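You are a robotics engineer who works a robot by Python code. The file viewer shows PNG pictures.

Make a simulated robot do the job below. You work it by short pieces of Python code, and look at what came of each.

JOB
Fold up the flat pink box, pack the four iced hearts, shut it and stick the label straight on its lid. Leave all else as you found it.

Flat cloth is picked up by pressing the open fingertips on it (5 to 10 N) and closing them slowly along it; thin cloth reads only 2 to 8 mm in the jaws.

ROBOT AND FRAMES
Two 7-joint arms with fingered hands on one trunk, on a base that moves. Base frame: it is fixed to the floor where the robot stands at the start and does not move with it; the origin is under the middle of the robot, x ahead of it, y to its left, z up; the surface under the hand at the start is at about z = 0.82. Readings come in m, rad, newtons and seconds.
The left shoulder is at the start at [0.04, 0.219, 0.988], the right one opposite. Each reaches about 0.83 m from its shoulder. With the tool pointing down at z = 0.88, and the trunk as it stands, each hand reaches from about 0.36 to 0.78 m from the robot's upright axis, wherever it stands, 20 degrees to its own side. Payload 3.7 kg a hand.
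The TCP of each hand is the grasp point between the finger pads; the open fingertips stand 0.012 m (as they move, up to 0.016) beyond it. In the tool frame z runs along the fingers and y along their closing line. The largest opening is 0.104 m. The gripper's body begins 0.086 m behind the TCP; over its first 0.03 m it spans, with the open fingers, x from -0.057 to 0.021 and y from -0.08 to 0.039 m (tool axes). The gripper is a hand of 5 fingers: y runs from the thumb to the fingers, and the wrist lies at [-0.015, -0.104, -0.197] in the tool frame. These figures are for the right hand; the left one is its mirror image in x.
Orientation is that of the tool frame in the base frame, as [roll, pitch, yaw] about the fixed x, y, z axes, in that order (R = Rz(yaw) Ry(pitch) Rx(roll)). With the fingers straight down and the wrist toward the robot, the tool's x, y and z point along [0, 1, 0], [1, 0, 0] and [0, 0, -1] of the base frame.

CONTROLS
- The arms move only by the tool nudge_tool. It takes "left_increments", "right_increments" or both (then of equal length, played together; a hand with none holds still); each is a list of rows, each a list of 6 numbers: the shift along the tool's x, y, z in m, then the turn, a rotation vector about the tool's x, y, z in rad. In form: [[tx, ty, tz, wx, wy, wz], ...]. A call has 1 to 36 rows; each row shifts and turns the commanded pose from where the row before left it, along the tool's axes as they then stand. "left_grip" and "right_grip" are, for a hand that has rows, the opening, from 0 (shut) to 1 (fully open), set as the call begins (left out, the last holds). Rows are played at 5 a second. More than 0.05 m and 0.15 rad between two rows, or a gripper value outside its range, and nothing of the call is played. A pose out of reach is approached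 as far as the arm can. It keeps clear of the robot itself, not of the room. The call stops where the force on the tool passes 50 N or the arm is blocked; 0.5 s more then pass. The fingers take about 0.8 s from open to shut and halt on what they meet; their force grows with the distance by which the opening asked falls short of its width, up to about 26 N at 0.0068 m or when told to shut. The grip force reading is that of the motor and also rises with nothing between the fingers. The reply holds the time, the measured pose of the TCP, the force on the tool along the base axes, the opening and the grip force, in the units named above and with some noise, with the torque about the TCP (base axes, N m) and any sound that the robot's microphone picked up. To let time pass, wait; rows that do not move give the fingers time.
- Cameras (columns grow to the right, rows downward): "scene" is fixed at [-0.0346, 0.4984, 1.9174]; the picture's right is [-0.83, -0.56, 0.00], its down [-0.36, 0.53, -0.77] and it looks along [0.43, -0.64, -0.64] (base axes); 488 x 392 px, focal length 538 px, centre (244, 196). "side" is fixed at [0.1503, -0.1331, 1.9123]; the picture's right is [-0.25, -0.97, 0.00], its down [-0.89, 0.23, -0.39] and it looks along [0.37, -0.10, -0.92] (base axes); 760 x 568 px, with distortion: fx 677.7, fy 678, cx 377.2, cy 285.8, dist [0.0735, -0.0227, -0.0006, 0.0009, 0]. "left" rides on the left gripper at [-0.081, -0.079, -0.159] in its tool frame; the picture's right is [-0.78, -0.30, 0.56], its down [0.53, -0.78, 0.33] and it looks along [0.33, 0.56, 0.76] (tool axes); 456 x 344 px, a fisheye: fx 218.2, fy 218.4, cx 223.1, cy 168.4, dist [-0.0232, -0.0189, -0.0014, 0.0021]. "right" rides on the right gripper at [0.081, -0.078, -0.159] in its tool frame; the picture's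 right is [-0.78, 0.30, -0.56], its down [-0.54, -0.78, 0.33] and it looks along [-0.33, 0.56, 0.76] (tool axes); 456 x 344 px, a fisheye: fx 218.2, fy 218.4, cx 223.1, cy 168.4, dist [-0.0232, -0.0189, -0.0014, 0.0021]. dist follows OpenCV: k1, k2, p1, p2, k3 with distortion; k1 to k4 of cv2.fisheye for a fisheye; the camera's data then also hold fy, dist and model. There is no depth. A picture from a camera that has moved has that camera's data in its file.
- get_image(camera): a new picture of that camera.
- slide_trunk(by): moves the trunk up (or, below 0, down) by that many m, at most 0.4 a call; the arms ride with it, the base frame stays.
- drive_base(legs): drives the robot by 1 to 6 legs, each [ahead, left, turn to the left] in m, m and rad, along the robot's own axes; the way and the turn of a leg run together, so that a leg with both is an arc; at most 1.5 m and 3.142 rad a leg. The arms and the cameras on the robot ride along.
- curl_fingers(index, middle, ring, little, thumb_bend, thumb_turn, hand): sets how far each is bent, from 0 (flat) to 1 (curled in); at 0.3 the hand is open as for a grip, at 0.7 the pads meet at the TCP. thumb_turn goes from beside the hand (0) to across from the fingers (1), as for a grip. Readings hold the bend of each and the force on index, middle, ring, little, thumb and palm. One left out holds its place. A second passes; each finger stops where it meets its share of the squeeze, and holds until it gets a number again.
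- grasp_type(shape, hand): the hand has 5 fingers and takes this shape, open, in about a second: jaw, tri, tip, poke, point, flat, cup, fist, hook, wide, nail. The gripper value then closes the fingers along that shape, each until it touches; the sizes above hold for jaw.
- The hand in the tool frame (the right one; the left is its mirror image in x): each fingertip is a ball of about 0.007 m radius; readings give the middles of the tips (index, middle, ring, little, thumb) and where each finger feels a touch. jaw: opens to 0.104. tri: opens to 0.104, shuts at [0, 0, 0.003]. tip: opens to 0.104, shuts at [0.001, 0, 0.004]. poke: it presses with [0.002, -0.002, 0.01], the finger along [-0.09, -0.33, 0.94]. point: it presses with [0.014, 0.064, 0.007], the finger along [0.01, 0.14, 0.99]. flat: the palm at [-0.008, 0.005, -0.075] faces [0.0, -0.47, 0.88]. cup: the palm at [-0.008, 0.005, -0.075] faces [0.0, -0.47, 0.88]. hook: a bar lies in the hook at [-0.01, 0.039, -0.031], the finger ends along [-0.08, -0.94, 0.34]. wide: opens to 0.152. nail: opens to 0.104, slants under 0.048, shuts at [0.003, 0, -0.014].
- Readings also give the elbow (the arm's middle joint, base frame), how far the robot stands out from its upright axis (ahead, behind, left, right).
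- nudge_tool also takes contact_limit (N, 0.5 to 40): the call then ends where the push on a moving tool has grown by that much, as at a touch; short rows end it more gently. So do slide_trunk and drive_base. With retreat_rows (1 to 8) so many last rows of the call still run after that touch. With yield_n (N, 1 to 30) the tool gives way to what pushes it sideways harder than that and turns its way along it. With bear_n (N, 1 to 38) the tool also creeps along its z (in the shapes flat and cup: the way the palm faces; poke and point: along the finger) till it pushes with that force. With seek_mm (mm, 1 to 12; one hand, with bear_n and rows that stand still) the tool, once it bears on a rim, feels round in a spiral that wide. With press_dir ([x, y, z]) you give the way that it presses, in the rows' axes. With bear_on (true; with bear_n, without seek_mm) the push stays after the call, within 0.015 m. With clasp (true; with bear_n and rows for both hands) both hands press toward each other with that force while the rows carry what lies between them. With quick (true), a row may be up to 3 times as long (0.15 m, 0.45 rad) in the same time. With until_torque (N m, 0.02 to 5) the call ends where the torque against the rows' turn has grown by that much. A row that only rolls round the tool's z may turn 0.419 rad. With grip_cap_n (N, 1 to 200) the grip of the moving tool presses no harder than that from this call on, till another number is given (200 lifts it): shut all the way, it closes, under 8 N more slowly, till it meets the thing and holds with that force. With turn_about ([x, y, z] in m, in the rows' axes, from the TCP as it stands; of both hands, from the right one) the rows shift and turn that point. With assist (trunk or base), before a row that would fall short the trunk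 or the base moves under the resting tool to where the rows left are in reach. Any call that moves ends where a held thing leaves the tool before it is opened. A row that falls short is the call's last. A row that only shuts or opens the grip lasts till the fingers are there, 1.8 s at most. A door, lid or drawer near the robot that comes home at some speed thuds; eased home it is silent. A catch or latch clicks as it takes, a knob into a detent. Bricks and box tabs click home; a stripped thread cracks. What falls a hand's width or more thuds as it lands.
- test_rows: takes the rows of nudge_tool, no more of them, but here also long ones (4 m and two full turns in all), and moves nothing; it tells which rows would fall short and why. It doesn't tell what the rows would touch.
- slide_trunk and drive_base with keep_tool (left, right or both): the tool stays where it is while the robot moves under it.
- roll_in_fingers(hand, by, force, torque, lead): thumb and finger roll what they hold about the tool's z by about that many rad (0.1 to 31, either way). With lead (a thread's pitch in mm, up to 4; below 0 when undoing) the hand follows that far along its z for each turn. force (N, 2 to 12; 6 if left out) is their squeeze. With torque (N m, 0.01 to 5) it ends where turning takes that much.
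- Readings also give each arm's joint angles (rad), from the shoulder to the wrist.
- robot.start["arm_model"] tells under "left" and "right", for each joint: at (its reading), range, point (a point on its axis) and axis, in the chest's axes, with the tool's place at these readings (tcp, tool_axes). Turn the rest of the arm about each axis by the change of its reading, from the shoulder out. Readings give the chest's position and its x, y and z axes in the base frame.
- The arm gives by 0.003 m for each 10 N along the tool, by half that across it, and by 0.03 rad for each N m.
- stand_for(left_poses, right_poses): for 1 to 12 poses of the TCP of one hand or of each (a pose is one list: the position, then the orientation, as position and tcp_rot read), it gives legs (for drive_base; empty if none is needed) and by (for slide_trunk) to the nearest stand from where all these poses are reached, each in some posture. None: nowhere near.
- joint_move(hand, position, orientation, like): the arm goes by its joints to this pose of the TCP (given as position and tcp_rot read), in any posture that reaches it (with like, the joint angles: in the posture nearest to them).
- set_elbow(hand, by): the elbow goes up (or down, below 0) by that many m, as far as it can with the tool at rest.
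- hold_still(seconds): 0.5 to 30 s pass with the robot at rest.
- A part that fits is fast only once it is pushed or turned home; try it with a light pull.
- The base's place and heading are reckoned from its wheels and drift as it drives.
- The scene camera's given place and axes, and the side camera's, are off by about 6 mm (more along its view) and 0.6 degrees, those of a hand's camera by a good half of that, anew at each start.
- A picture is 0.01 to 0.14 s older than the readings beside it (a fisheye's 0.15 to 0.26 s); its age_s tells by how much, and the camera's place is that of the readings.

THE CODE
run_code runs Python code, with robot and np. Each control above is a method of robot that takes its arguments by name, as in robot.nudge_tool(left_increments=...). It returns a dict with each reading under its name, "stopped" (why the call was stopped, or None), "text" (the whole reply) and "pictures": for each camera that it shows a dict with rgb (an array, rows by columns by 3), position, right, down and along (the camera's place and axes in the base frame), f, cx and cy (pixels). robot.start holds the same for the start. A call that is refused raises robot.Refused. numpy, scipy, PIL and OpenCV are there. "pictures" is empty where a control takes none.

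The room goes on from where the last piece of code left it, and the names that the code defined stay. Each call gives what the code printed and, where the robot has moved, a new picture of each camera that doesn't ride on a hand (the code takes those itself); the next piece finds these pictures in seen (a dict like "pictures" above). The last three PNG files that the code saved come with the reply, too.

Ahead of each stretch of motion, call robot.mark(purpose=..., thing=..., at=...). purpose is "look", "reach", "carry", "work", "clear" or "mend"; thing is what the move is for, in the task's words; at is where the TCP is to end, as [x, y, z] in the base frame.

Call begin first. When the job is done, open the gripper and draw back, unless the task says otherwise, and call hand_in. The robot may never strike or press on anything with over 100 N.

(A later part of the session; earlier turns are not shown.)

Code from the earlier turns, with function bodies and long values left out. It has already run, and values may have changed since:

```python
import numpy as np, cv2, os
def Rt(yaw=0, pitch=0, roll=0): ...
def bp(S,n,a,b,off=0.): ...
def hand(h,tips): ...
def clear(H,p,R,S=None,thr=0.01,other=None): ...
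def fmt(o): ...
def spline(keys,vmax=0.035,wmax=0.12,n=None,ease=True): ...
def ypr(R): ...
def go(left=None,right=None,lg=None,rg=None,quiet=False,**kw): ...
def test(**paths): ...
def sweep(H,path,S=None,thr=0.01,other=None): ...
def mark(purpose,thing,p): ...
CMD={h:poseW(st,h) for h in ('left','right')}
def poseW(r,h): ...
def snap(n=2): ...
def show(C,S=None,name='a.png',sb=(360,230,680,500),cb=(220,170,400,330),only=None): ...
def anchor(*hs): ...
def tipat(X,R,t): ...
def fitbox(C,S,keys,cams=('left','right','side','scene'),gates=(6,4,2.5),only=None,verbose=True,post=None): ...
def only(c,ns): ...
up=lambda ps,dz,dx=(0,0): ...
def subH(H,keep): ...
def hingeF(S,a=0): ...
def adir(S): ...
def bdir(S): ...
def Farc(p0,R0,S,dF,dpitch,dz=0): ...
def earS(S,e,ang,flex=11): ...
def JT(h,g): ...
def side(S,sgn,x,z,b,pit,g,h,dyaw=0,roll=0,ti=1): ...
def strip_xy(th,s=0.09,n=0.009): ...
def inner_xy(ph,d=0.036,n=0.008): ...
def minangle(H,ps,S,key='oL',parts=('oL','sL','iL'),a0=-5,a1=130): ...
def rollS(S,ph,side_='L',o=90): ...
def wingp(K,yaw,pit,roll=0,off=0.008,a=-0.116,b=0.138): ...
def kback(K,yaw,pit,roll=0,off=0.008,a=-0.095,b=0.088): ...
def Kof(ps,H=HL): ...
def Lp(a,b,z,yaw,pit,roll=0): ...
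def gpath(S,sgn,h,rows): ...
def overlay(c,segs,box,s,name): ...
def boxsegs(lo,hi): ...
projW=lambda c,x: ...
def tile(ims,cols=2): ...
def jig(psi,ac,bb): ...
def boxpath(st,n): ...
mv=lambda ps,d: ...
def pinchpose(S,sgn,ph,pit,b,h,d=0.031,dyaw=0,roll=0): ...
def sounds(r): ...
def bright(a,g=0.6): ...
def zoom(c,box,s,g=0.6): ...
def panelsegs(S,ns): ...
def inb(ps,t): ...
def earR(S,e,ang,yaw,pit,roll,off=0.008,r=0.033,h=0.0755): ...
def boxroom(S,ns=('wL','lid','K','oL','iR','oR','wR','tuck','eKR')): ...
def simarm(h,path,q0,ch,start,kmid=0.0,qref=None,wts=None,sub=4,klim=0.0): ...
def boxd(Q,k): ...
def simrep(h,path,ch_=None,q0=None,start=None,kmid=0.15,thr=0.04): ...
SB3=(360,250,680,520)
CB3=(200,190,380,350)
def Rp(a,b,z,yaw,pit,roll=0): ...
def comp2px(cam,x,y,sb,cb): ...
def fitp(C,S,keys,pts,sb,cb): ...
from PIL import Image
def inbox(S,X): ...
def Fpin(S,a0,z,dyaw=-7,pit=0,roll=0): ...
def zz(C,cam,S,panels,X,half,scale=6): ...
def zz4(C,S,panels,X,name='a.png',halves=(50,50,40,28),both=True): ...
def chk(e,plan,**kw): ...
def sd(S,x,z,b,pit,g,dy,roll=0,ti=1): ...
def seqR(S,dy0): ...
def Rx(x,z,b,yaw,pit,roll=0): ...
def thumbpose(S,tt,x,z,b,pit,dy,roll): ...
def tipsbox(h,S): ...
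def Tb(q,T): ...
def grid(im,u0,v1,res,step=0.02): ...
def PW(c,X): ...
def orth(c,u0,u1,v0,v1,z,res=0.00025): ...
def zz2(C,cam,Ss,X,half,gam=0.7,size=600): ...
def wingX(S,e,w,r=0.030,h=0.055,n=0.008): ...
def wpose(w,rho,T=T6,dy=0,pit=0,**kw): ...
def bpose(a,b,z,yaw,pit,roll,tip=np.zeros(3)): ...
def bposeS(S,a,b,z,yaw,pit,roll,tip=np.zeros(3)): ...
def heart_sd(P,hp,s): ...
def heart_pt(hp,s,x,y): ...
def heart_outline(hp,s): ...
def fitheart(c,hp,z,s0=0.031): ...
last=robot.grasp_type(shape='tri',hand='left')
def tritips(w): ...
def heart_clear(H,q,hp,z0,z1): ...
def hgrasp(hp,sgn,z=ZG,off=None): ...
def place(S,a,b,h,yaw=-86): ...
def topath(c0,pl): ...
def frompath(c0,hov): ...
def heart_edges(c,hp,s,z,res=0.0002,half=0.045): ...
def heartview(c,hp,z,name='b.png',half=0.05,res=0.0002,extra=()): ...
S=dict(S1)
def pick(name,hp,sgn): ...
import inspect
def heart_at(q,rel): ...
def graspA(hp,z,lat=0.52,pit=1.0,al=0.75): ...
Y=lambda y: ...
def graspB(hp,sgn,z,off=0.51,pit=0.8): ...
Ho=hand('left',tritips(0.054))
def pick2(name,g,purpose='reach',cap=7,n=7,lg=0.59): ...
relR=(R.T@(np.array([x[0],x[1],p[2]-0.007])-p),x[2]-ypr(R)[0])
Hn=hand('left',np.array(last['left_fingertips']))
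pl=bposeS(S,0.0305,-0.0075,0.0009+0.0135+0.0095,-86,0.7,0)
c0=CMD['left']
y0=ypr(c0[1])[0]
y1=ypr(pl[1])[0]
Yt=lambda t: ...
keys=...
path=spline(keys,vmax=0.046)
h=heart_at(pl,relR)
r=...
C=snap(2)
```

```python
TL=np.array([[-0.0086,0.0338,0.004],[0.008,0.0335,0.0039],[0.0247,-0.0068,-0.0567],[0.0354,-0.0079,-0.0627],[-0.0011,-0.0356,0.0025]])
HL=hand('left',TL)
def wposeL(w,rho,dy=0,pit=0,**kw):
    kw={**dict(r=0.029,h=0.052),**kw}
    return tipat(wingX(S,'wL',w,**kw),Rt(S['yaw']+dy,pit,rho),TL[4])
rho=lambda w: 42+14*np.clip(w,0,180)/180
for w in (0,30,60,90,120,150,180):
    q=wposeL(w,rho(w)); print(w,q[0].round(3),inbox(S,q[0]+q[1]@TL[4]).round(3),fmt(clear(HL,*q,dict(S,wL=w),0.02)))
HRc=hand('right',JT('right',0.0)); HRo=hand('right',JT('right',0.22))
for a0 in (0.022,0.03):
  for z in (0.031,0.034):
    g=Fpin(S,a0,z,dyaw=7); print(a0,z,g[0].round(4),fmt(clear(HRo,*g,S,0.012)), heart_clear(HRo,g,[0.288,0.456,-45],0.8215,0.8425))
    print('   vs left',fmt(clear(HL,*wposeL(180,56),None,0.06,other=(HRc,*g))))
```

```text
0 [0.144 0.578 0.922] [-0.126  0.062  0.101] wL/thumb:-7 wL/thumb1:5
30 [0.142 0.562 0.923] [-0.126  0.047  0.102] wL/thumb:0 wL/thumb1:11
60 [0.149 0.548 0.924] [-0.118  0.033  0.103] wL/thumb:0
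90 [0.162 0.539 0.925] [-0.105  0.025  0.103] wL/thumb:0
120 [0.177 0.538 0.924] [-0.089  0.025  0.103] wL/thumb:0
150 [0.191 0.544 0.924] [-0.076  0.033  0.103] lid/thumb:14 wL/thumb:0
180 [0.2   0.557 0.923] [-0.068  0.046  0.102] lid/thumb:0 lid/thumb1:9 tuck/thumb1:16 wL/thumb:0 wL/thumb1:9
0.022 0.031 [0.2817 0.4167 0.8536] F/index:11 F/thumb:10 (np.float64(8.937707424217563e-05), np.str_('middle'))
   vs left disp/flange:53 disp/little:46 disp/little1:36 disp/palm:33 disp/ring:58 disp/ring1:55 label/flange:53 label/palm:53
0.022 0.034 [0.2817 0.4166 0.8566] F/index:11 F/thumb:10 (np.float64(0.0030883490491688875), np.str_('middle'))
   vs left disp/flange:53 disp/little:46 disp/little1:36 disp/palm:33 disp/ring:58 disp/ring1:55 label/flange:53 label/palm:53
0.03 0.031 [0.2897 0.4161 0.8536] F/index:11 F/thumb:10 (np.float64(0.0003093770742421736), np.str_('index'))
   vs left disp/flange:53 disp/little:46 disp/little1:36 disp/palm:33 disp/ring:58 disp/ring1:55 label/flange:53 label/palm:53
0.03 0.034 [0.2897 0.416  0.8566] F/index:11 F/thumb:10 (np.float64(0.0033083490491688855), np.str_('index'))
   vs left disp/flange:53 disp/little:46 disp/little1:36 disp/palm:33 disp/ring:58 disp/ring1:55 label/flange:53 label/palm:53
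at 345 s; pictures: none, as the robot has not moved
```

```python
anchor('left','right'); p,R=poseW(last,'left'); c0=(p,CMD['left'][1])
th=lambda a,b,z,yaw,roll,pit=0: bposeS(S,a,b,z,yaw,pit,roll,TL[4])
keysL=[c0,(c0[0]+[-0.001,0,0.02],c0[1],0.015),(np.array([c0[0][0]-0.014,c0[0][1]-0.004,0.897]),Rt(-90,0,0),0.025),
 (np.array([0.19,0.450,0.932]),Rt(-70,0,8)),(np.array([0.105,0.478,0.945]),Rt(-32,0,26)),th(-0.182,0.025,0.116,-4,38),th(-0.165,0.068,0.108,0,42)+(0.02,),th(-0.137,0.070,0.104,0,42)+(0.015,)]
pL=spline(keysL,vmax=0.04); print(len(pL)); sweep(HL,pL,S,0.015)
gF=Fpin(S,0.03,0.036,dyaw=7)
r0=CMD['right']
keysR=[r0,(np.array([0.335,0.400,0.925]),Rt(3,0,-2)),up(gF,0.040),gF+(0.012,)]
nR=11
pR=[r0]*(len(pL)-nR)+spline(keysR,n=nR)
sweep(HRo,pR,S,0.012)
print(min(min(clear(HL,*a,None,0.2,other=(HRo,*b)).get(k,9) for k in clear(HL,*a,None,0.2,other=(HRo,*b)) ) for a,b in zip(pL,pR)))
print([fmt({k:v for k,v in clear(HL,*a,None,0.08,other=(HRo,*b)).items() if 'other' in str(k)}) for a,b in zip(pL,pR)])
simrep('left',pL); simrep('right',pR); test(left=pL,right=pR)
```

```text
22
clear(22 rows): iR/middle:6@0 iR/middle1:6@0 lid/little:10@0 lid/little1:3@0 lid/palm:3@0 oR/middle:10@0 oR/middle1:10@0 sR/middle:6@0 sR/middle1:6@0 tuck/little1:10@2 tuck/palm:10@2 tuck/wrist:9@0 wL/index:8@14 wL/middle:5@12 wL/middle1:5@11 wL/thumb:5@21 wR/middle:7@1 wR/middle1:7@1
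clear(22 rows): F/index:11@21 F/thumb:10@19
0.020061777236350282
['other/palm:77', 'other/index:76 other/index1:74 other/middle1:79 other/palm:72', 'other/index:68 other/index1:68 other/middle:72 other/middle1:72 other/palm:74', 'other/index:73 other/index1:73 other/middle:75 other/middle1:75', '', '', '', '', '', '', '', '', '', '', '', '', '', '', '', '', '', '']
left margin 0.31@2 links:  | end elbow [-0.192  0.315  0.908] q [ 0.62  0.21 -0.36  1.69  0.46 -1.25  0.98]
right margin 0.52@15 links: wallR:33@10 | end elbow [0.43  0.069 0.946] q [ 0.65  0.61 -0.68  1.95  0.65 -1.41  0.44]
test: every row is in reach
left fingertips at the last pose, as now bent (base frame): [[0.554, -0.293, 0.928], [0.561, -0.281, 0.918], [0.552, -0.216, 0.958], [0.554, -0.204, 0.953], [0.503, -0.267, 0.923]]
right fingertips at the last pose, as now bent (base frame): [[0.369, -0.385, 0.855], [0.366, -0.402, 0.855], [0.364, -0.418, 0.859], [0.362, -0.433, 0.872], [0.295, -0.376, 0.856]]
at 345 s; pictures: scene, side
```

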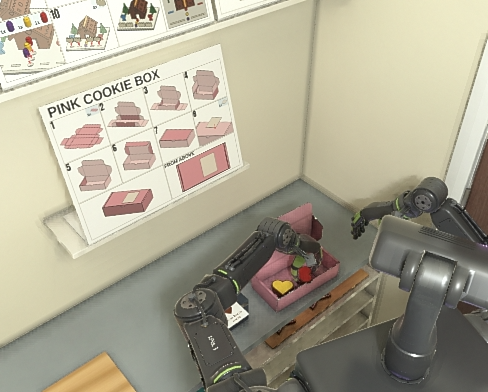

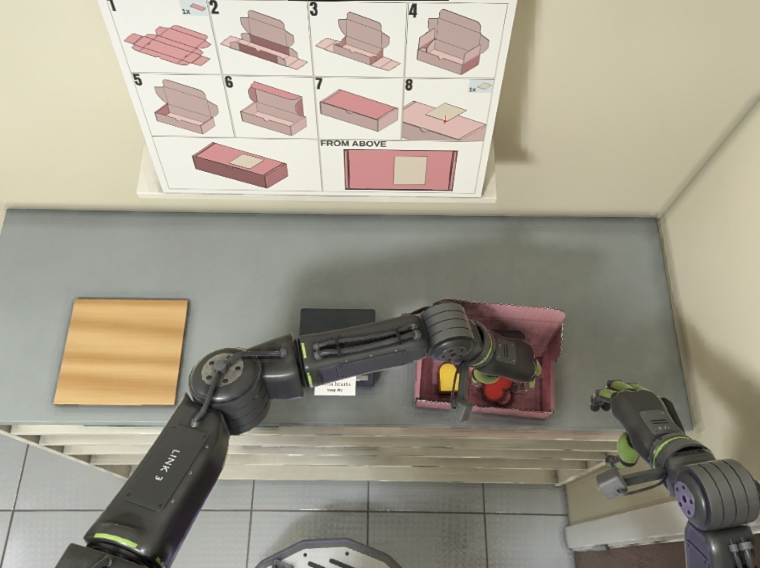

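```python
keysL=[c0,(c0[0]+[-0.001,-0.001,0.02],c0[1],0.015),(np.array([c0[0][0]-0.014,c0[0][1]-0.006,0.897]),Rt(-90,0,0),0.025),
 (np.array([0.185,0.442,0.932]),Rt(-68,0,8)),(np.array([0.090,0.468,0.947]),Rt(-30,0,26)),th(-0.190,0.022,0.118,-3,38),th(-0.170,0.069,0.109,0,42)+(0.02,),th(-0.137,0.070,0.104,0,42)+(0.015,)]
pL=spline(keysL,vmax=0.04); print(len(pL)); sweep(HL,pL,S,0.018)
pR=[r0]*(len(pL)-nR)+spline(keysR,n=nR)
cw=min([v for q in pL[:-3] for k,v in only(clear(HL,*q,S,0.03),('wL',)).items()]); print(cw)
if cw>0.009:
    mark('clear','red iced heart',up(c0,0.05)[0])
    r=go(left=[c0]*2,lg=0.52,quiet=True); print(last['left_finger forces'])
    if max(last['left_finger forces'])<0.8:
        mark('reach',"box lid's left wing",pL[-1][0])
        r=go(left=pL,right=pR,lg=0.52,rg=0.155)
        C=snap(2); show(C,S,'a.png',SB3,CB3)
        print(tipsbox('left',S),tipsbox('right',S))
```

```text
23
clear(23 rows): K/little:16@0 K/little1:16@0 eKR/middle:17@0 eKR/middle1:17@0 iR/index:15@0 iR/index1:15@0 iR/middle:6@0 iR/middle1:6@0 lid/flange:18@0 lid/little:11@0 lid/little1:3@0 lid/palm:3@0 oR/middle:10@0 oR/middle1:10@0 sR/index:15@0 sR/index1:15@0 sR/middle:6@0 sR/middle1:6@0 tuck/flange:17@0 tuck/little1:12@2 tuck/palm:12@2 tuck/wrist:9@0 wL/middle:18@11 wL/middle1:18@11 wL/thumb:5@22 wL/thumb1:16@22 wR/middle:8@1 wR/middle1:8@1
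0.017981991441927428
t=346.8 stopped=None
  left p [0.292  0.4607 0.8439] ypr [-90.4   0.5   0.1] dcmd [-0.3  0.1 -0.3] F [0. 1. 0.] w 0.0542 ff [0.0, 0.0, 0.0, 0.0, 0.1, 0.0] elb [-0.102  0.389  1.046] m0.45 sw71
  > left joints allow a turn about the tool's z of: [0.524, -1.92] | stops so far: 1
[0.0, 0.0, 0.0, 0.0, 0.1, 0.0]
t=352.5 stopped=None
  left p [0.1332 0.5858 0.925 ] ypr [-4.8  0.1 42.1] dcmd [-0.3 -0.2 -0.7] F [-0.2 -0.1  0.1] w 0.0542 ff [0.0, 0.1, 0.0, 0.0, 0.0, 0.1] elb [-0.295  0.383  1.02 ] m0.82 sw66
  right p [0.2885 0.4153 0.8581] ypr [ 2.4 -0.1  0.2] dcmd [-1.2 -0.6 -0.5] F [0.1 0.4 0.2] w 0.0239 ff [0.0, 0.0, 0.1, 0.1, 0.0, 0.0] elb [0.419 0.076 0.935] m0.55 sw45
  > left joints allow a turn about the tool's z of: [0.698, -2.269] | right joints allow a turn about the tool's z of: [0.873, -3.316] | stops so far: 1
[[-0.0243, 0.1388, 0.1073], [-0.0377, 0.1388, 0.096], [-0.0896, 0.0989, 0.1288], [-0.1024, 0.0977, 0.1261], [-0.0324, 0.0703, 0.1024]] [[0.0841, -0.0344, 0.0332], [0.0686, -0.0314, 0.0328], [0.0524, -0.0288, 0.0368], [0.0367, -0.0254, 0.0495], [0.0742, -0.0716, 0.034]]
at 352 s; pictures: scene, side, a.png
```

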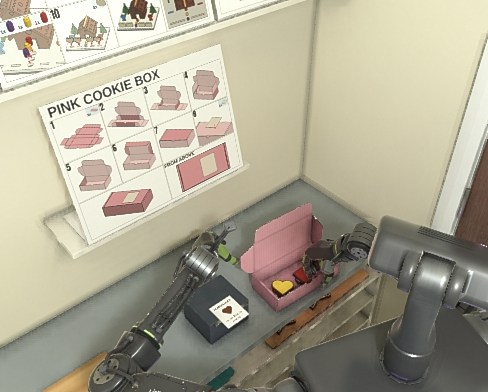

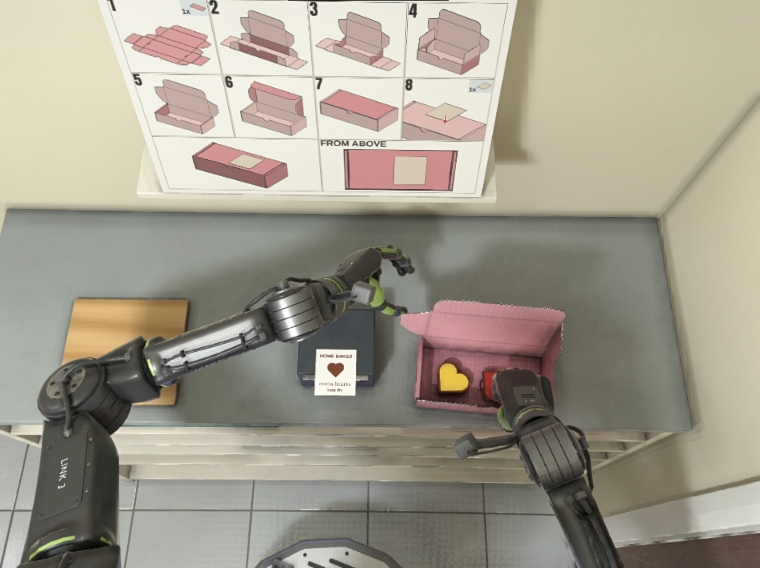

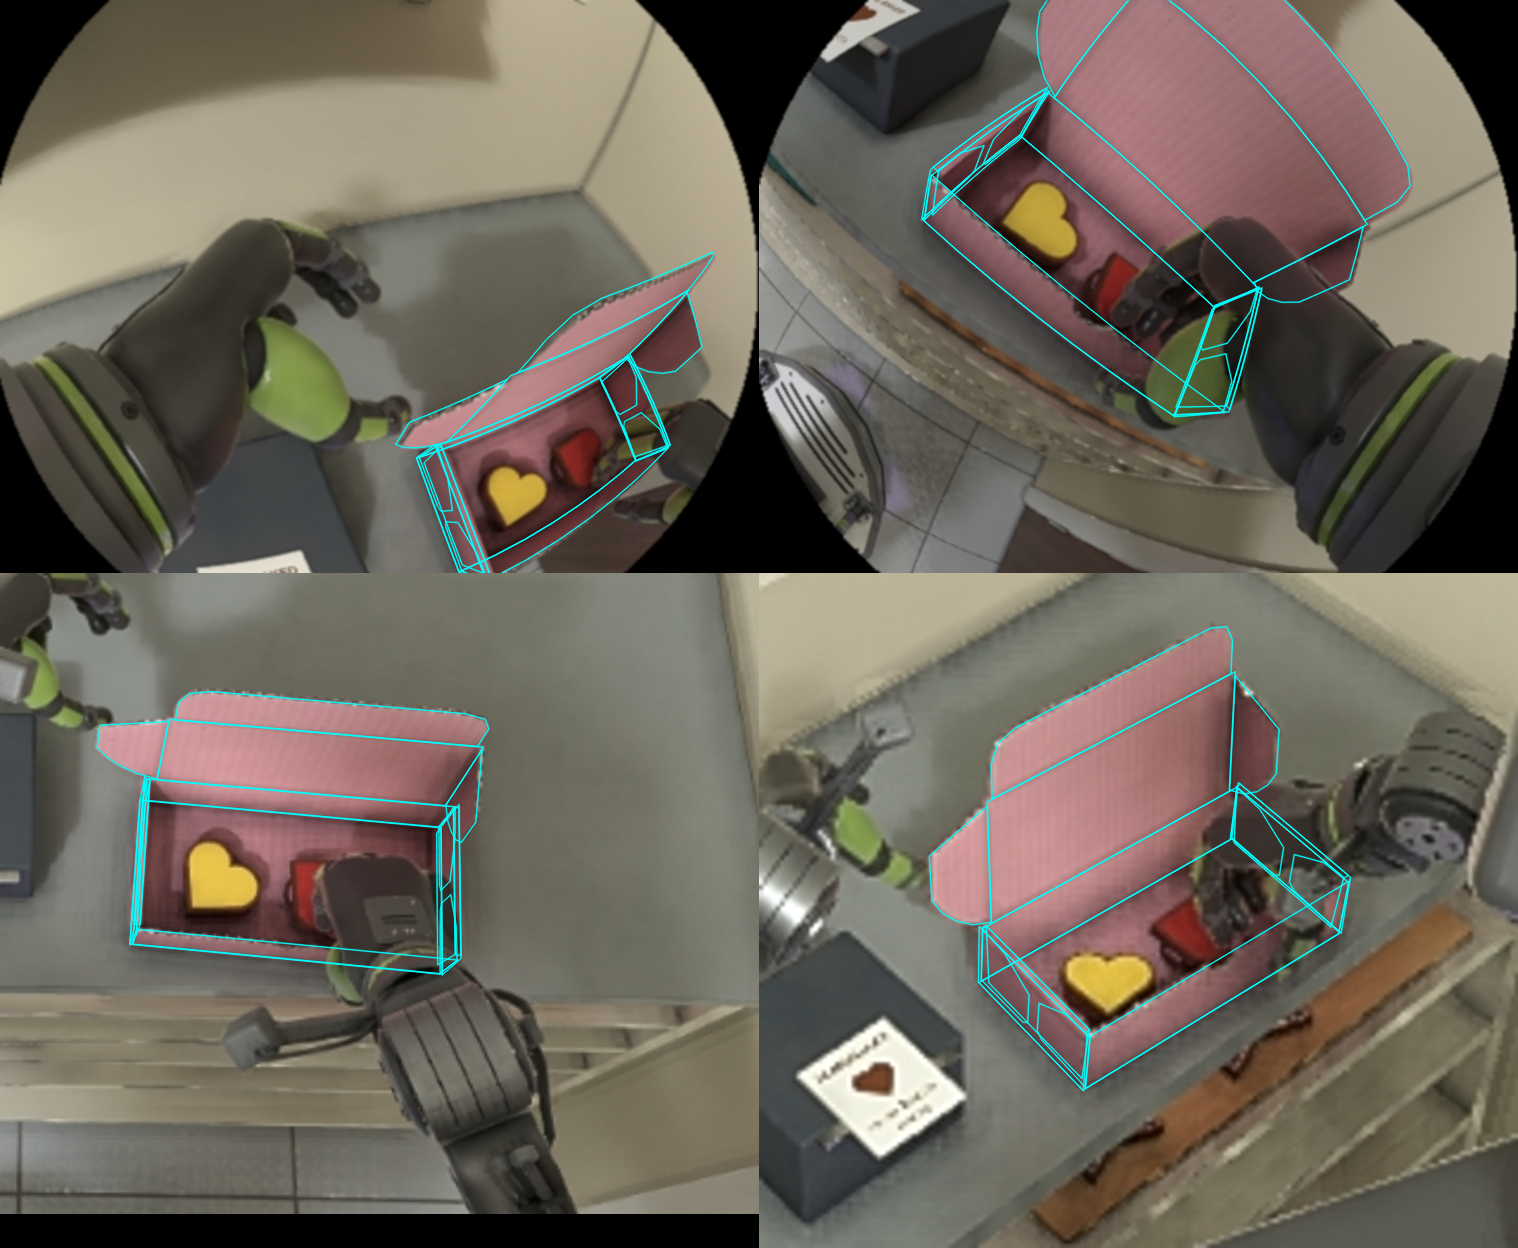

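```python
mark('work','pink box (hold its front wall)',gF[0])
r=go(right=[CMD['right']]*2,rg=0.0,quiet=True); print(last['right_finger forces'])
r=go(right=[CMD['right']]*4,bear_n=7,bear_on=True)
print(last['right_finger forces'],tipsbox('right',S))
C=snap(2)
S2=fitbox(C,S,['u','v','yaw','lid'],('side','left','right'),(6,3,2)); print(S2)
```

```text
t=354.3 stopped=None
  right p [0.288  0.4153 0.8581] ypr [ 2.7 -0.1  0.1] dcmd [-1.7 -0.7 -0.5] F [-1.4  0.1  0.5] w 0.0002 ff [12.0, 7.7, 3.1, 0.1, 22.9, 0.0] elb [0.419 0.076 0.935] m0.55 sw45
  > right_touch: [[0.0054, 0.001, 0.0045], [-0.0088, -0.0014, 0.0033], [-0.0262, -0.0048, 0.0012], -, [-0.0003, -0.0018, 0.002]] | right joints allow a turn about the tool's z of: [0.873, -3.316] | stops so far: 1
[12.0, 7.7, 3.1, 0.1, 22.9, 0.0]
t=355.3 stopped=None
  left p [0.134  0.5837 0.9242] ypr [-4.8  0.1 42.1] dcmd [ 0.6 -2.4 -1.5] F [-0.2  0.  -0.4] w 0.0537 ff [0.0, 0.0, 0.1, 0.0, 0.1, 0.0] elb [-0.292  0.382  1.017] m0.82 sw66
  right p [0.2882 0.416  0.8573] ypr [2.7 0.1 0.1] dcmd [-1.5  0.1 -1.3] F [-1.3 -3.2  7.5] w 0.0002 ff [12.4, 7.9, 2.5, 0.1, 25.9, 0.1] elb [0.418 0.071 0.936] m0.56 sw45
  > right_touch: [[0.0049, 0.0011, 0.0039], [-0.0089, -0.0022, 0.0033], [-0.0259, -0.0049, 0.0001], -, [0.0004, -0.0019, 0.0015]] | right joints allow a turn about the tool's z of: [1.047, -3.316] | stops so far: 1
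[12.4, 7.9, 2.5, 0.1, 25.9, 0.1] [[0.0827, -0.0471, 0.0333], [0.0679, -0.0475, 0.0338], [0.0498, -0.0482, 0.0368], [0.0359, -0.044, 0.0485], [0.0767, -0.059, 0.0351]]
{'u': 0.2654, 'v': 0.473, 'yaw': -7.1, 'F': 88.5, 'K': 90.6, 'lid': -1.6, 'eKL': 90.0, 'eKR': 90.0, 'eFL': 90.0, 'oL': 90.0, 'sL': 90.0, 'iL': 90.0, 'eFR': 90.0, 'z': 0.8206, 'tilt': 0.0, 'bank': 0.0, 'wR': 92.0, 'oR': 90.0, 'wL': 0.0, 'sR': 90.0, 'iR': 90.0} med 0.39 {'side': (225, 2927), 'left': (314, 388), 'right': (253, 553)}
{'u': 0.2654, 'v': 0.473, 'yaw': -7.1, 'F': 88.5, 'K': 90.6, 'lid': -1.6, 'eKL': 90.0, 'eKR': 90.0, 'eFL': 90.0, 'oL': 90.0, 'sL': 90.0, 'iL': 90.0, 'eFR': 90.0, 'z': 0.8206, 'tilt': 0.0, 'bank': 0.0, 'wR': 92.0, 'oR': 90.0, 'wL': 0.0, 'sR': 90.0, 'iR': 90.0}
at 355 s; pictures: scene, side
```

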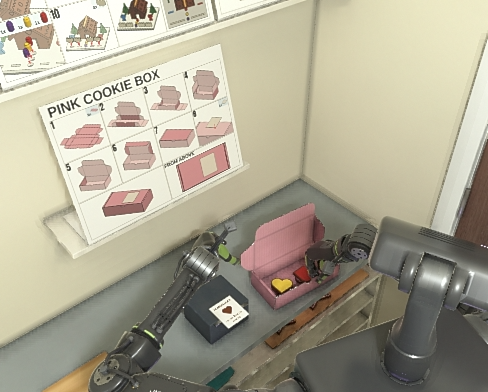

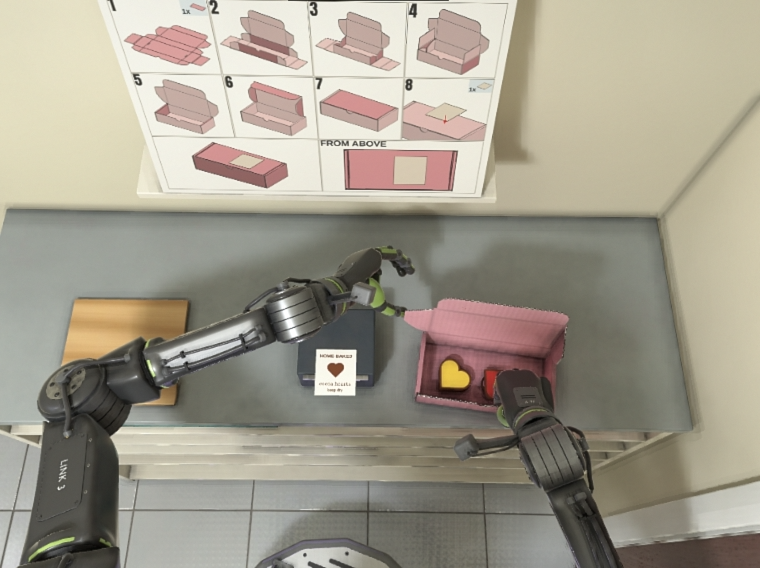

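```python
S2=fitbox(C,S2,['u','v','yaw','lid','wL','tilt'],('side','left','right'),(4,3,2))
show(C,S2,'a.png',SB3,CB3)
S3=fitbox(C,S2,['u','v','lid','wL'],('left',),(4,3,2))
```

```text
{'u': 0.2655, 'v': 0.4736, 'yaw': -7.6, 'F': 88.5, 'K': 90.6, 'lid': -3.7, 'eKL': 90.0, 'eKR': 90.0, 'eFL': 90.0, 'oL': 90.0, 'sL': 90.0, 'iL': 90.0, 'eFR': 90.0, 'z': 0.8206, 'tilt': 2.1, 'bank': 0.0, 'wR': 92.0, 'oR': 90.0, 'wL': 3.1, 'sR': 90.0, 'iR': 90.0} med 0.39 {'side': (218, 2927), 'left': (348, 388), 'right': (376, 553)}
{'u': 0.2653, 'v': 0.4741, 'yaw': -7.6, 'F': 88.5, 'K': 90.6, 'lid': -3.5, 'eKL': 90.0, 'eKR': 90.0, 'eFL': 90.0, 'oL': 90.0, 'sL': 90.0, 'iL': 90.0, 'eFR': 90.0, 'z': 0.8206, 'tilt': 2.1, 'bank': 0.0, 'wR': 92.0, 'oR': 90.0, 'wL': 3.8, 'sR': 90.0, 'iR': 90.0} med 0.3 {'left': (353, 388)}
at 355 s; pictures: a.png
```

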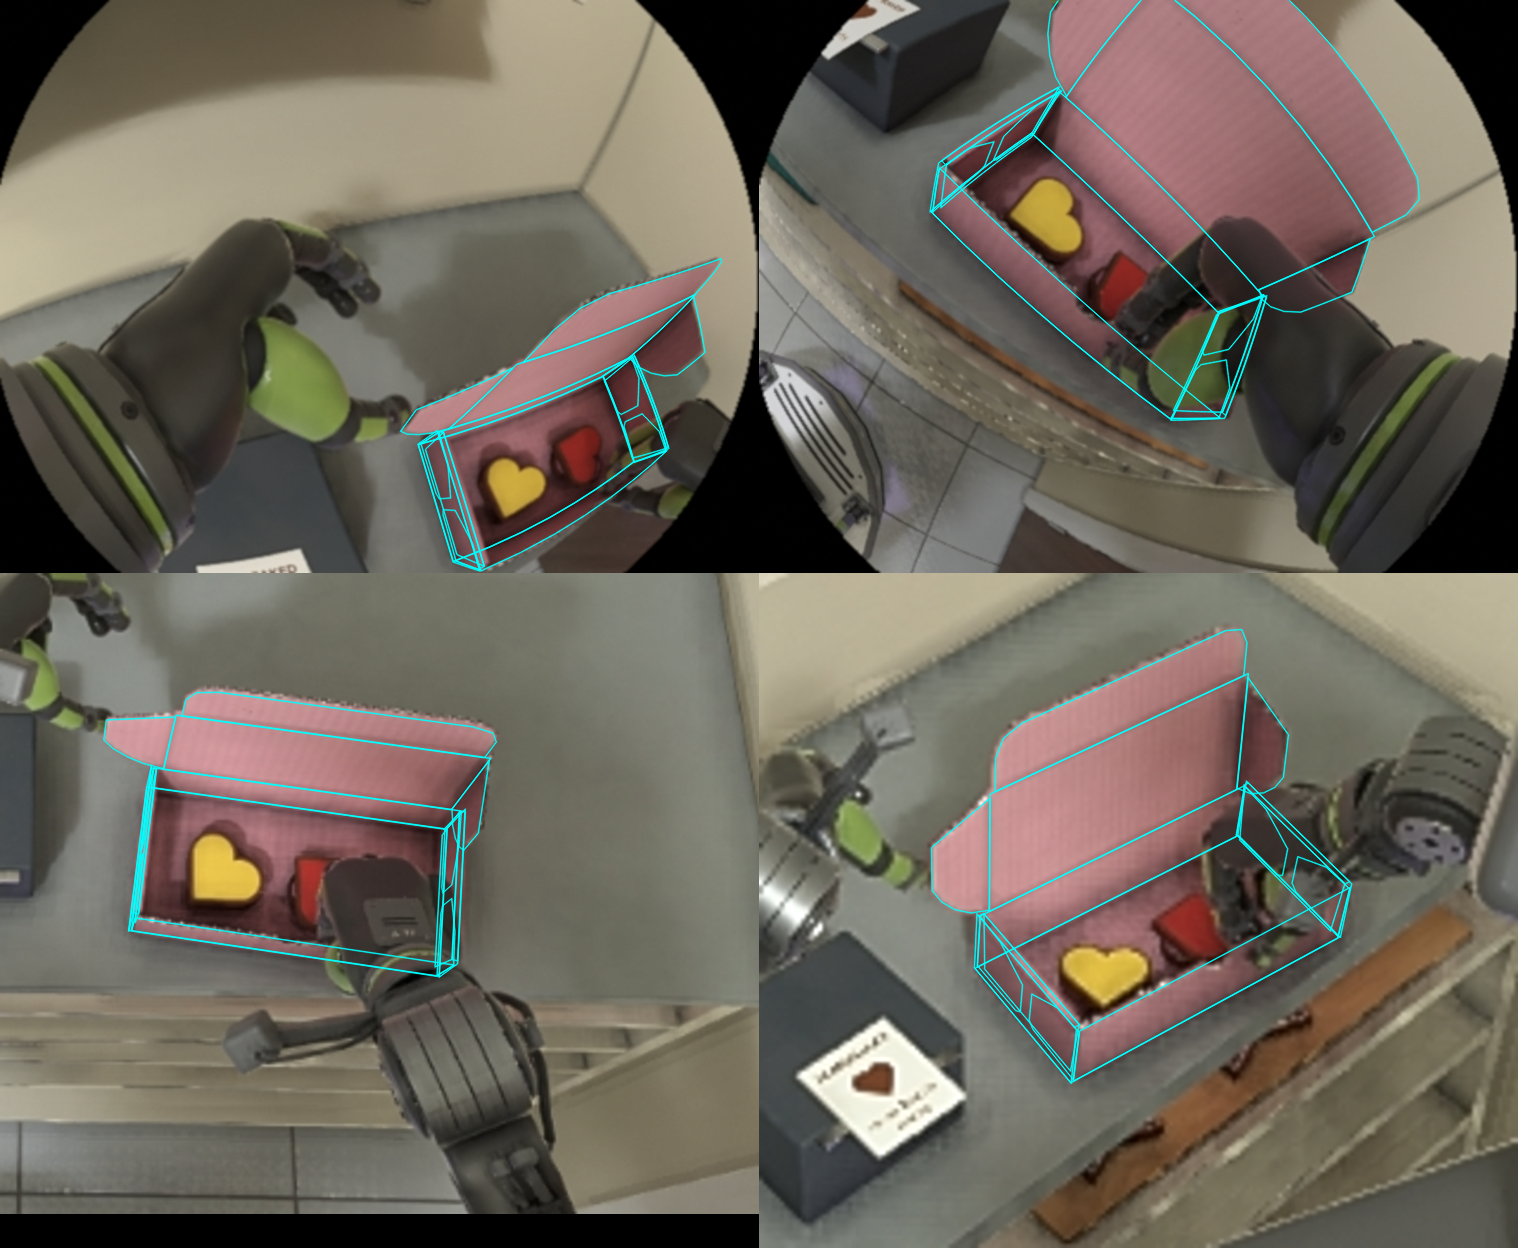

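```python
S=dict(S2); S['wL']=0.0
p,R=poseW(last,'left'); print(inbox(S,p+R@TL[4]), inbox(S,wingX(S,'wL',0,r=0.029,h=0.052)))
keys=[CMD['left']]+[wposeL(w,rho(w),r=r_) for w,r_ in ((22,0.032),(45,0.030),(70,0.029),(95,0.029),(120,0.029),(145,0.029),(165,0.029),(181,0.029))]
path=spline(keys,n=14); test(left=path)
mark('work',"box lid's left wing",path[-1][0])
r=go(left=path)
print(sounds(r),tipsbox('left',S))
C=snap(2)
S2=fitbox(C,dict(S,wL=172),['u','v','yaw','lid','tilt'],('side','left','right'),(6,3,2))
S2=fitbox(C,S2,['wL'],('left','right'),(4,3,2))
show(C,S2,'a.png',SB3,CB3)
```

```text
[-0.1406  0.06    0.1003] [-0.126   0.0618  0.1008]
test: every row is in reach
left fingertips at the last pose, as now bent (base frame): [[0.52, -0.36, 0.929], [0.524, -0.352, 0.915], [0.508, -0.282, 0.934], [0.511, -0.271, 0.929], [0.459, -0.329, 0.922]]
t=358.6 stopped=None
  left p [0.2059 0.5606 0.9255] ypr [-8.2  0.1 55.8] dcmd [-0.   0.2  1.2] F [-0.8 -1.3  0.4] w 0.0541 ff [0.0, 0.1, 0.0, 0.0, 0.9, 0.0] elb [-0.253  0.372  0.988] m0.90 sw60
  right p [0.2893 0.4179 0.8572] ypr [2.5 0.3 0.3] dcmd [0.9 1.3 2.2] F [-0.6 -0.3  6.1] w 0.0002 ff [14.2, 8.8, 2.5, 0.0, 24.4, 0.0] elb [0.42  0.07  0.933] m0.56 sw45
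  > left_touch: [-, -, -, -, [-0.0008, -0.0281, 0.0039]] | right_touch: [[0.0048, -0.0002, 0.0041], [-0.0092, -0.0009, 0.0027], [-0.0258, -0.0048, 0.0003], -, [0.0001, -0.0026, 0.0021]] | left joints allow a turn about the tool's z of: [2.094, -2.269] | stops so far: 1
[] [[0.0441, 0.1157, 0.1059], [0.0337, 0.1152, 0.0917], [-0.0247, 0.0764, 0.1128], [-0.0365, 0.075, 0.1071], [0.0377, 0.0469, 0.1021]]
{'u': 0.2666, 'v': 0.4746, 'yaw': -8.0, 'F': 88.5, 'K': 90.6, 'lid': -6.0, 'eKL': 90.0, 'eKR': 90.0, 'eFL': 90.0, 'oL': 90.0, 'sL': 90.0, 'iL': 90.0, 'eFR': 90.0, 'z': 0.8206, 'tilt': 2.2, 'bank': 0.0, 'wR': 92.0, 'oR': 90.0, 'wL': 172.0, 'sR': 90.0, 'iR': 90.0} med 0.44 {'side': (204, 2949), 'left': (289, 365), 'right': (354, 474)}
{'u': 0.2666, 'v': 0.4746, 'yaw': -8.0, 'F': 88.5, 'K': 90.6, 'lid': -6.0, 'eKL': 90.0, 'eKR': 90.0, 'eFL': 90.0, 'oL': 90.0, 'sL': 90.0, 'iL': 90.0, 'eFR': 90.0, 'z': 0.8206, 'tilt': 2.2, 'bank': 0.0, 'wR': 92.0, 'oR': 90.0, 'wL': 166.5, 'sR': 90.0, 'iR': 90.0} med 0.33 {'left': (284, 365), 'right': (353, 474)}
at 359 s; pictures: scene, side, a.png
```

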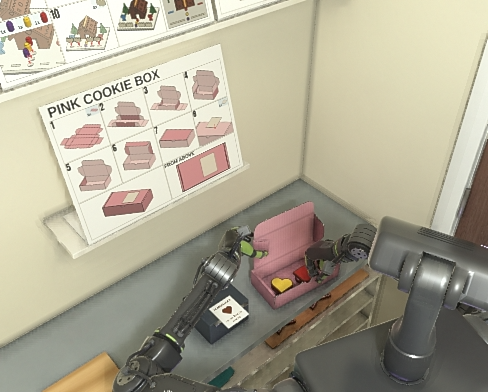

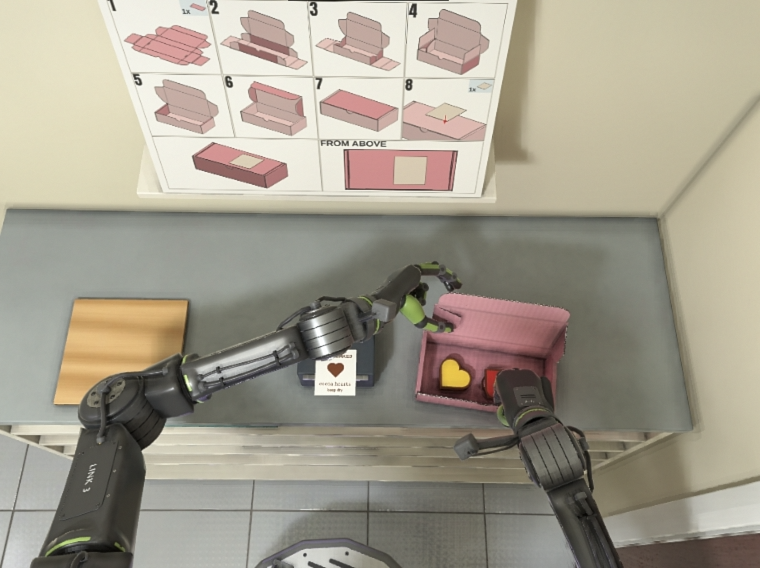

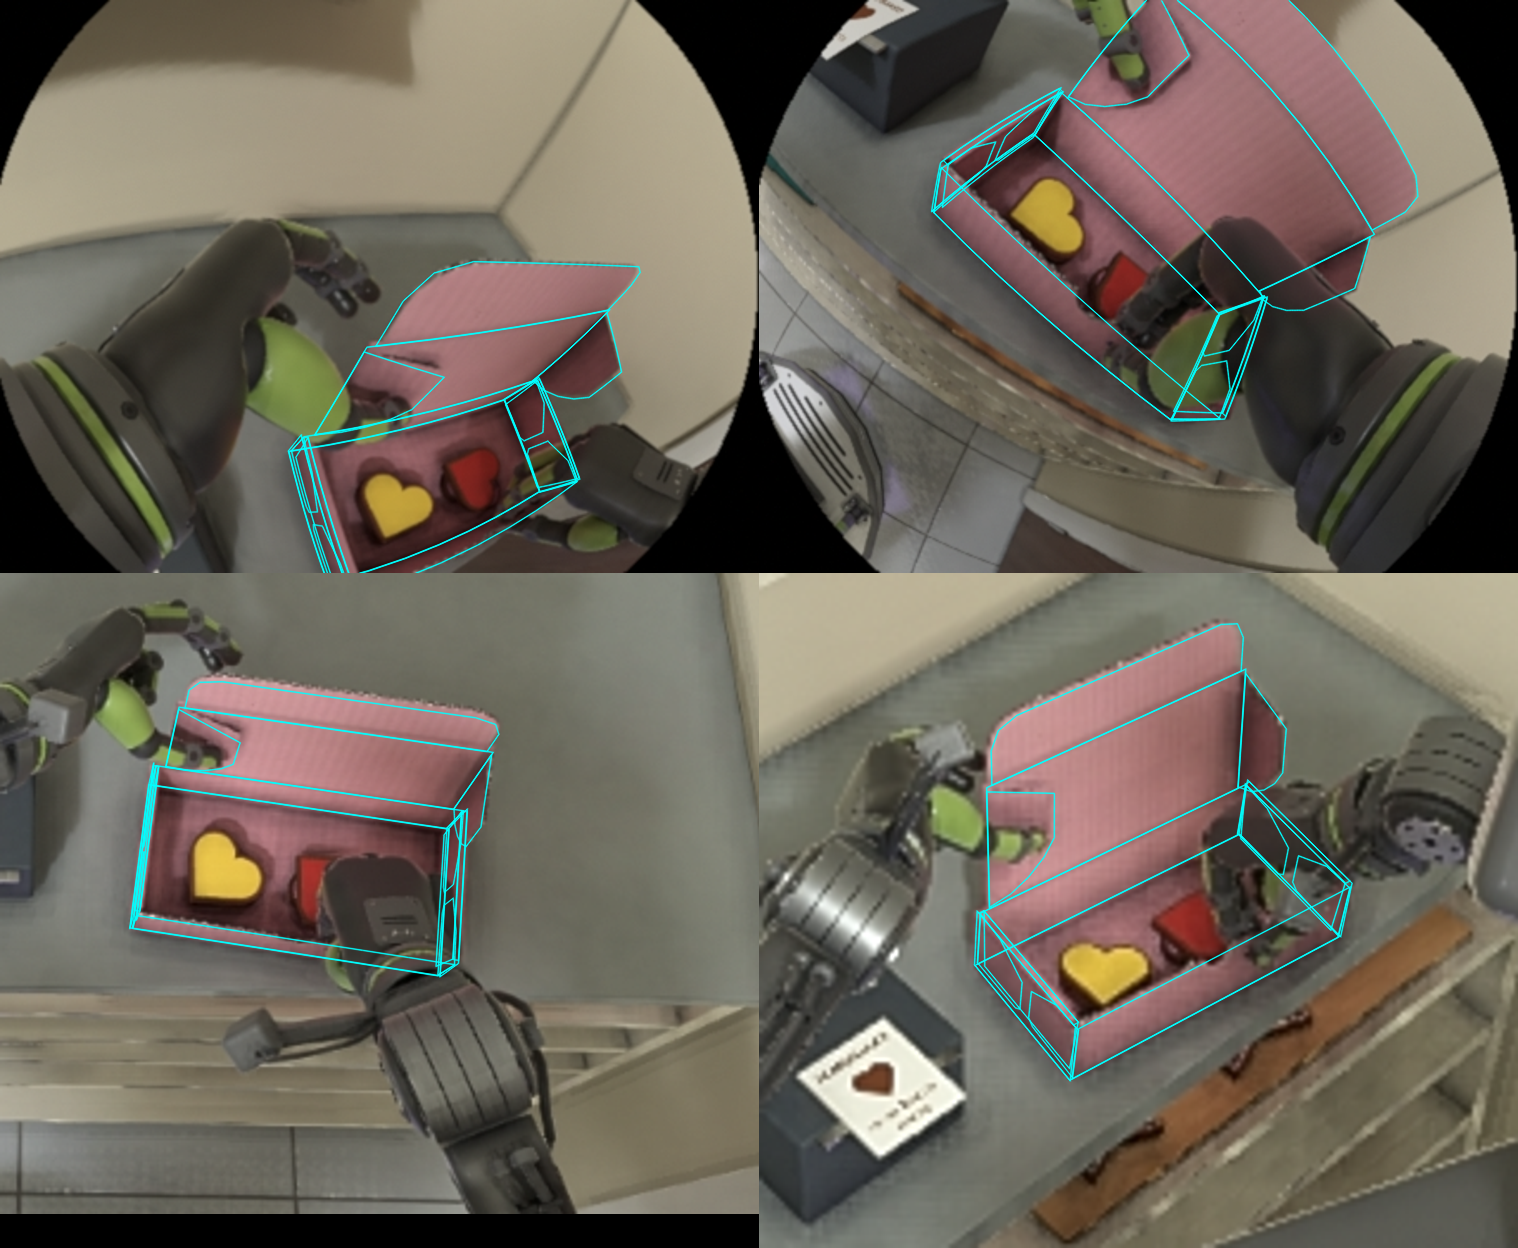

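```python
q1=mv(CMD['left'],bdir(S)*0.0042)
mark('work',"box lid's left wing",q1[0])
r=go(left=spline([CMD['left'],q1],n=2)+[q1],quiet=True)
C=snap(2)
S2=fitbox(C,dict(S2,wL=172),['u','v','yaw','lid','tilt'],('side','left','right'),(6,3,2))
S2=fitbox(C,S2,['wL'],('left','right'),(4,3,2))
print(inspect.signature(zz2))
X=bp(S2,'wL',-0.12,0.16,0)
ims=[zz2(C,cam,[(dict(S2,wL=w),['wL'],col) for w,col in ((165,(0,255,0)),(180,(0,255,255)))],X,h_) for cam,h_ in (('left',45),('right',45))]
print([type(i) for i in ims])
Image.fromarray(np.hstack([np.asarray(i) for i in ims])).save('a.png')
```

```text
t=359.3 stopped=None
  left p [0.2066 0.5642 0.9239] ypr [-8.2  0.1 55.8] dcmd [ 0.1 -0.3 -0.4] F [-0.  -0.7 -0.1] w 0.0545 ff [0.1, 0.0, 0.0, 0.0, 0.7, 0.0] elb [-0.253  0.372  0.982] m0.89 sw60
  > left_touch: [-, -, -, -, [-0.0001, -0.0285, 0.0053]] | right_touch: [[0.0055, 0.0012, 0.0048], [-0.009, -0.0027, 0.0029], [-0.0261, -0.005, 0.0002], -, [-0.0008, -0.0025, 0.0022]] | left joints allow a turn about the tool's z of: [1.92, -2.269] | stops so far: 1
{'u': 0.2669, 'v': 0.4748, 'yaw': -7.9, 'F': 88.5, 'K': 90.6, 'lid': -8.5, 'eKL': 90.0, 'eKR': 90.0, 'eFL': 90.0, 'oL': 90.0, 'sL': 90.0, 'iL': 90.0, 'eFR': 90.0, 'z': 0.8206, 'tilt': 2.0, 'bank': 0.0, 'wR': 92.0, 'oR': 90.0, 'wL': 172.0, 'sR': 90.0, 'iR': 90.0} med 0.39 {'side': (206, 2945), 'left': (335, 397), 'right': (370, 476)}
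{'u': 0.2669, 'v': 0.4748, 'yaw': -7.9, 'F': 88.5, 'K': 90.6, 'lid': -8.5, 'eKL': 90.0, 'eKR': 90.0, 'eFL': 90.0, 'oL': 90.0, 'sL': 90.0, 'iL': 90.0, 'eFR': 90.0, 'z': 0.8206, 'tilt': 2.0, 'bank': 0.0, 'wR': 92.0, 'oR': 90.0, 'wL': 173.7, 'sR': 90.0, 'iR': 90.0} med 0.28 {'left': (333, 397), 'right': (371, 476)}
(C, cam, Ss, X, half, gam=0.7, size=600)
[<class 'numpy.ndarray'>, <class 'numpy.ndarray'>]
at 359 s; pictures: scene, side, a.png
```

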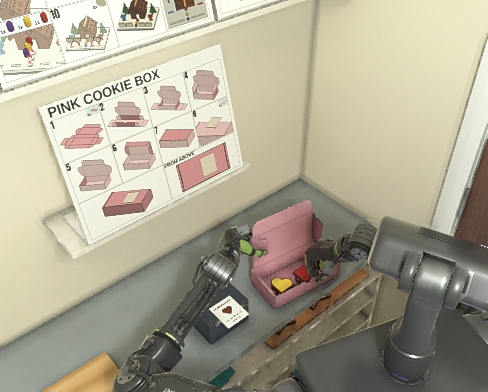

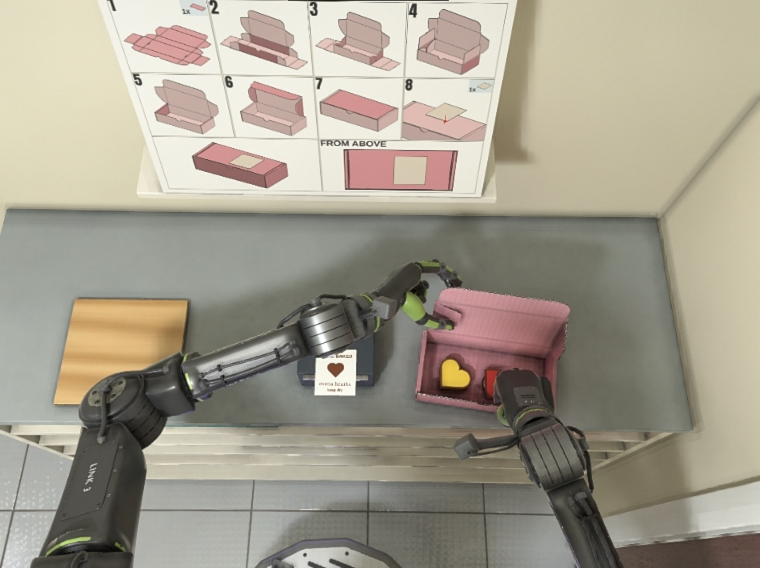

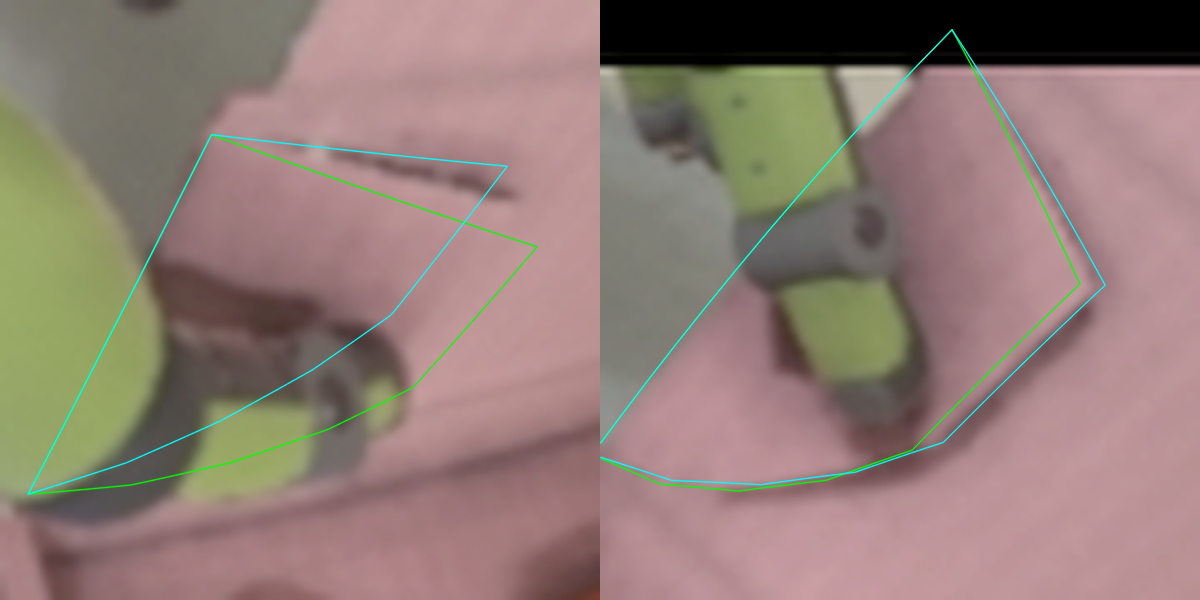

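```python
S=dict(S2,lid=-4.5,wL=0.0)
keys=[CMD['left']]+[wposeL(w,rho(w)) for w in (165,145,120,98,76)]
path=spline(keys,n=8)
mark('clear',"box lid's left wing",path[-1][0])
r=go(left=path)
C=snap(2)
S2=fitbox(C,dict(S,wL=93),['u','v','yaw','lid','tilt'],('side','left','right'),(6,3,2))
S2=fitbox(C,S2,['wL','wR'],('left','right'),(5,3,2))
X=bp(S2,'wL',-0.12,0.15,0)
ims=[zz2(C,cam,[(dict(S2,wL=w),['wL'],col) for w,col in ((88,(0,255,0)),(98,(0,255,255)))],X,h_) for cam,h_ in (('left',55),('side',35))]
Image.fromarray(np.hstack([np.asarray(i) for i in ims])).save('b.png')
```

```text
t=361.3 stopped=None
  left p [0.1617 0.5505 0.9256] ypr [-7.8 -0.4 48.1] dcmd [-0.2  0.2  0.3] F [ 0.2  0.1 -0.5] w 0.0545 ff [0.0, 0.0, 0.0, 0.0, 0.0, 0.0] elb [-0.285  0.378  1.003] m0.76 sw65
  right p [0.2892 0.4178 0.8571] ypr [2.4 0.2 0.3] dcmd [0.8 1.3 2.1] F [-1.7  0.4  6.6] w 0.0002 ff [14.8, 9.3, 1.5, 0.1, 24.9, 0.1] elb [0.42  0.07  0.933] m0.56 sw45
  > right_touch: [[0.005, 0.001, 0.0039], [-0.0088, -0.0023, 0.0029], [-0.026, -0.0049, 0.0008], -, [-0.0006, -0.0023, 0.0019]] | left joints allow a turn about the tool's z of: [2.618, -2.618] | stops so far: 1
{'u': 0.2661, 'v': 0.4749, 'yaw': -7.9, 'F': 88.5, 'K': 90.6, 'lid': -7.8, 'eKL': 90.0, 'eKR': 90.0, 'eFL': 90.0, 'oL': 90.0, 'sL': 90.0, 'iL': 90.0, 'eFR': 90.0, 'z': 0.8206, 'tilt': 2.0, 'bank': 0.0, 'wR': 92.0, 'oR': 90.0, 'wL': 93.0, 'sR': 90.0, 'iR': 90.0} med 0.35 {'side': (204, 2966), 'left': (369, 452), 'right': (356, 507)}
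{'u': 0.2661, 'v': 0.4749, 'yaw': -7.9, 'F': 88.5, 'K': 90.6, 'lid': -7.8, 'eKL': 90.0, 'eKR': 90.0, 'eFL': 90.0, 'oL': 90.0, 'sL': 90.0, 'iL': 90.0, 'eFR': 90.0, 'z': 0.8206, 'tilt': 2.0, 'bank': 0.0, 'wR': 92.0, 'oR': 90.0, 'wL': 92.9, 'sR': 90.0, 'iR': 90.0} med 0.32 {'left': (370, 452), 'right': (354, 507)}
at 361 s; pictures: scene, side, b.png
```

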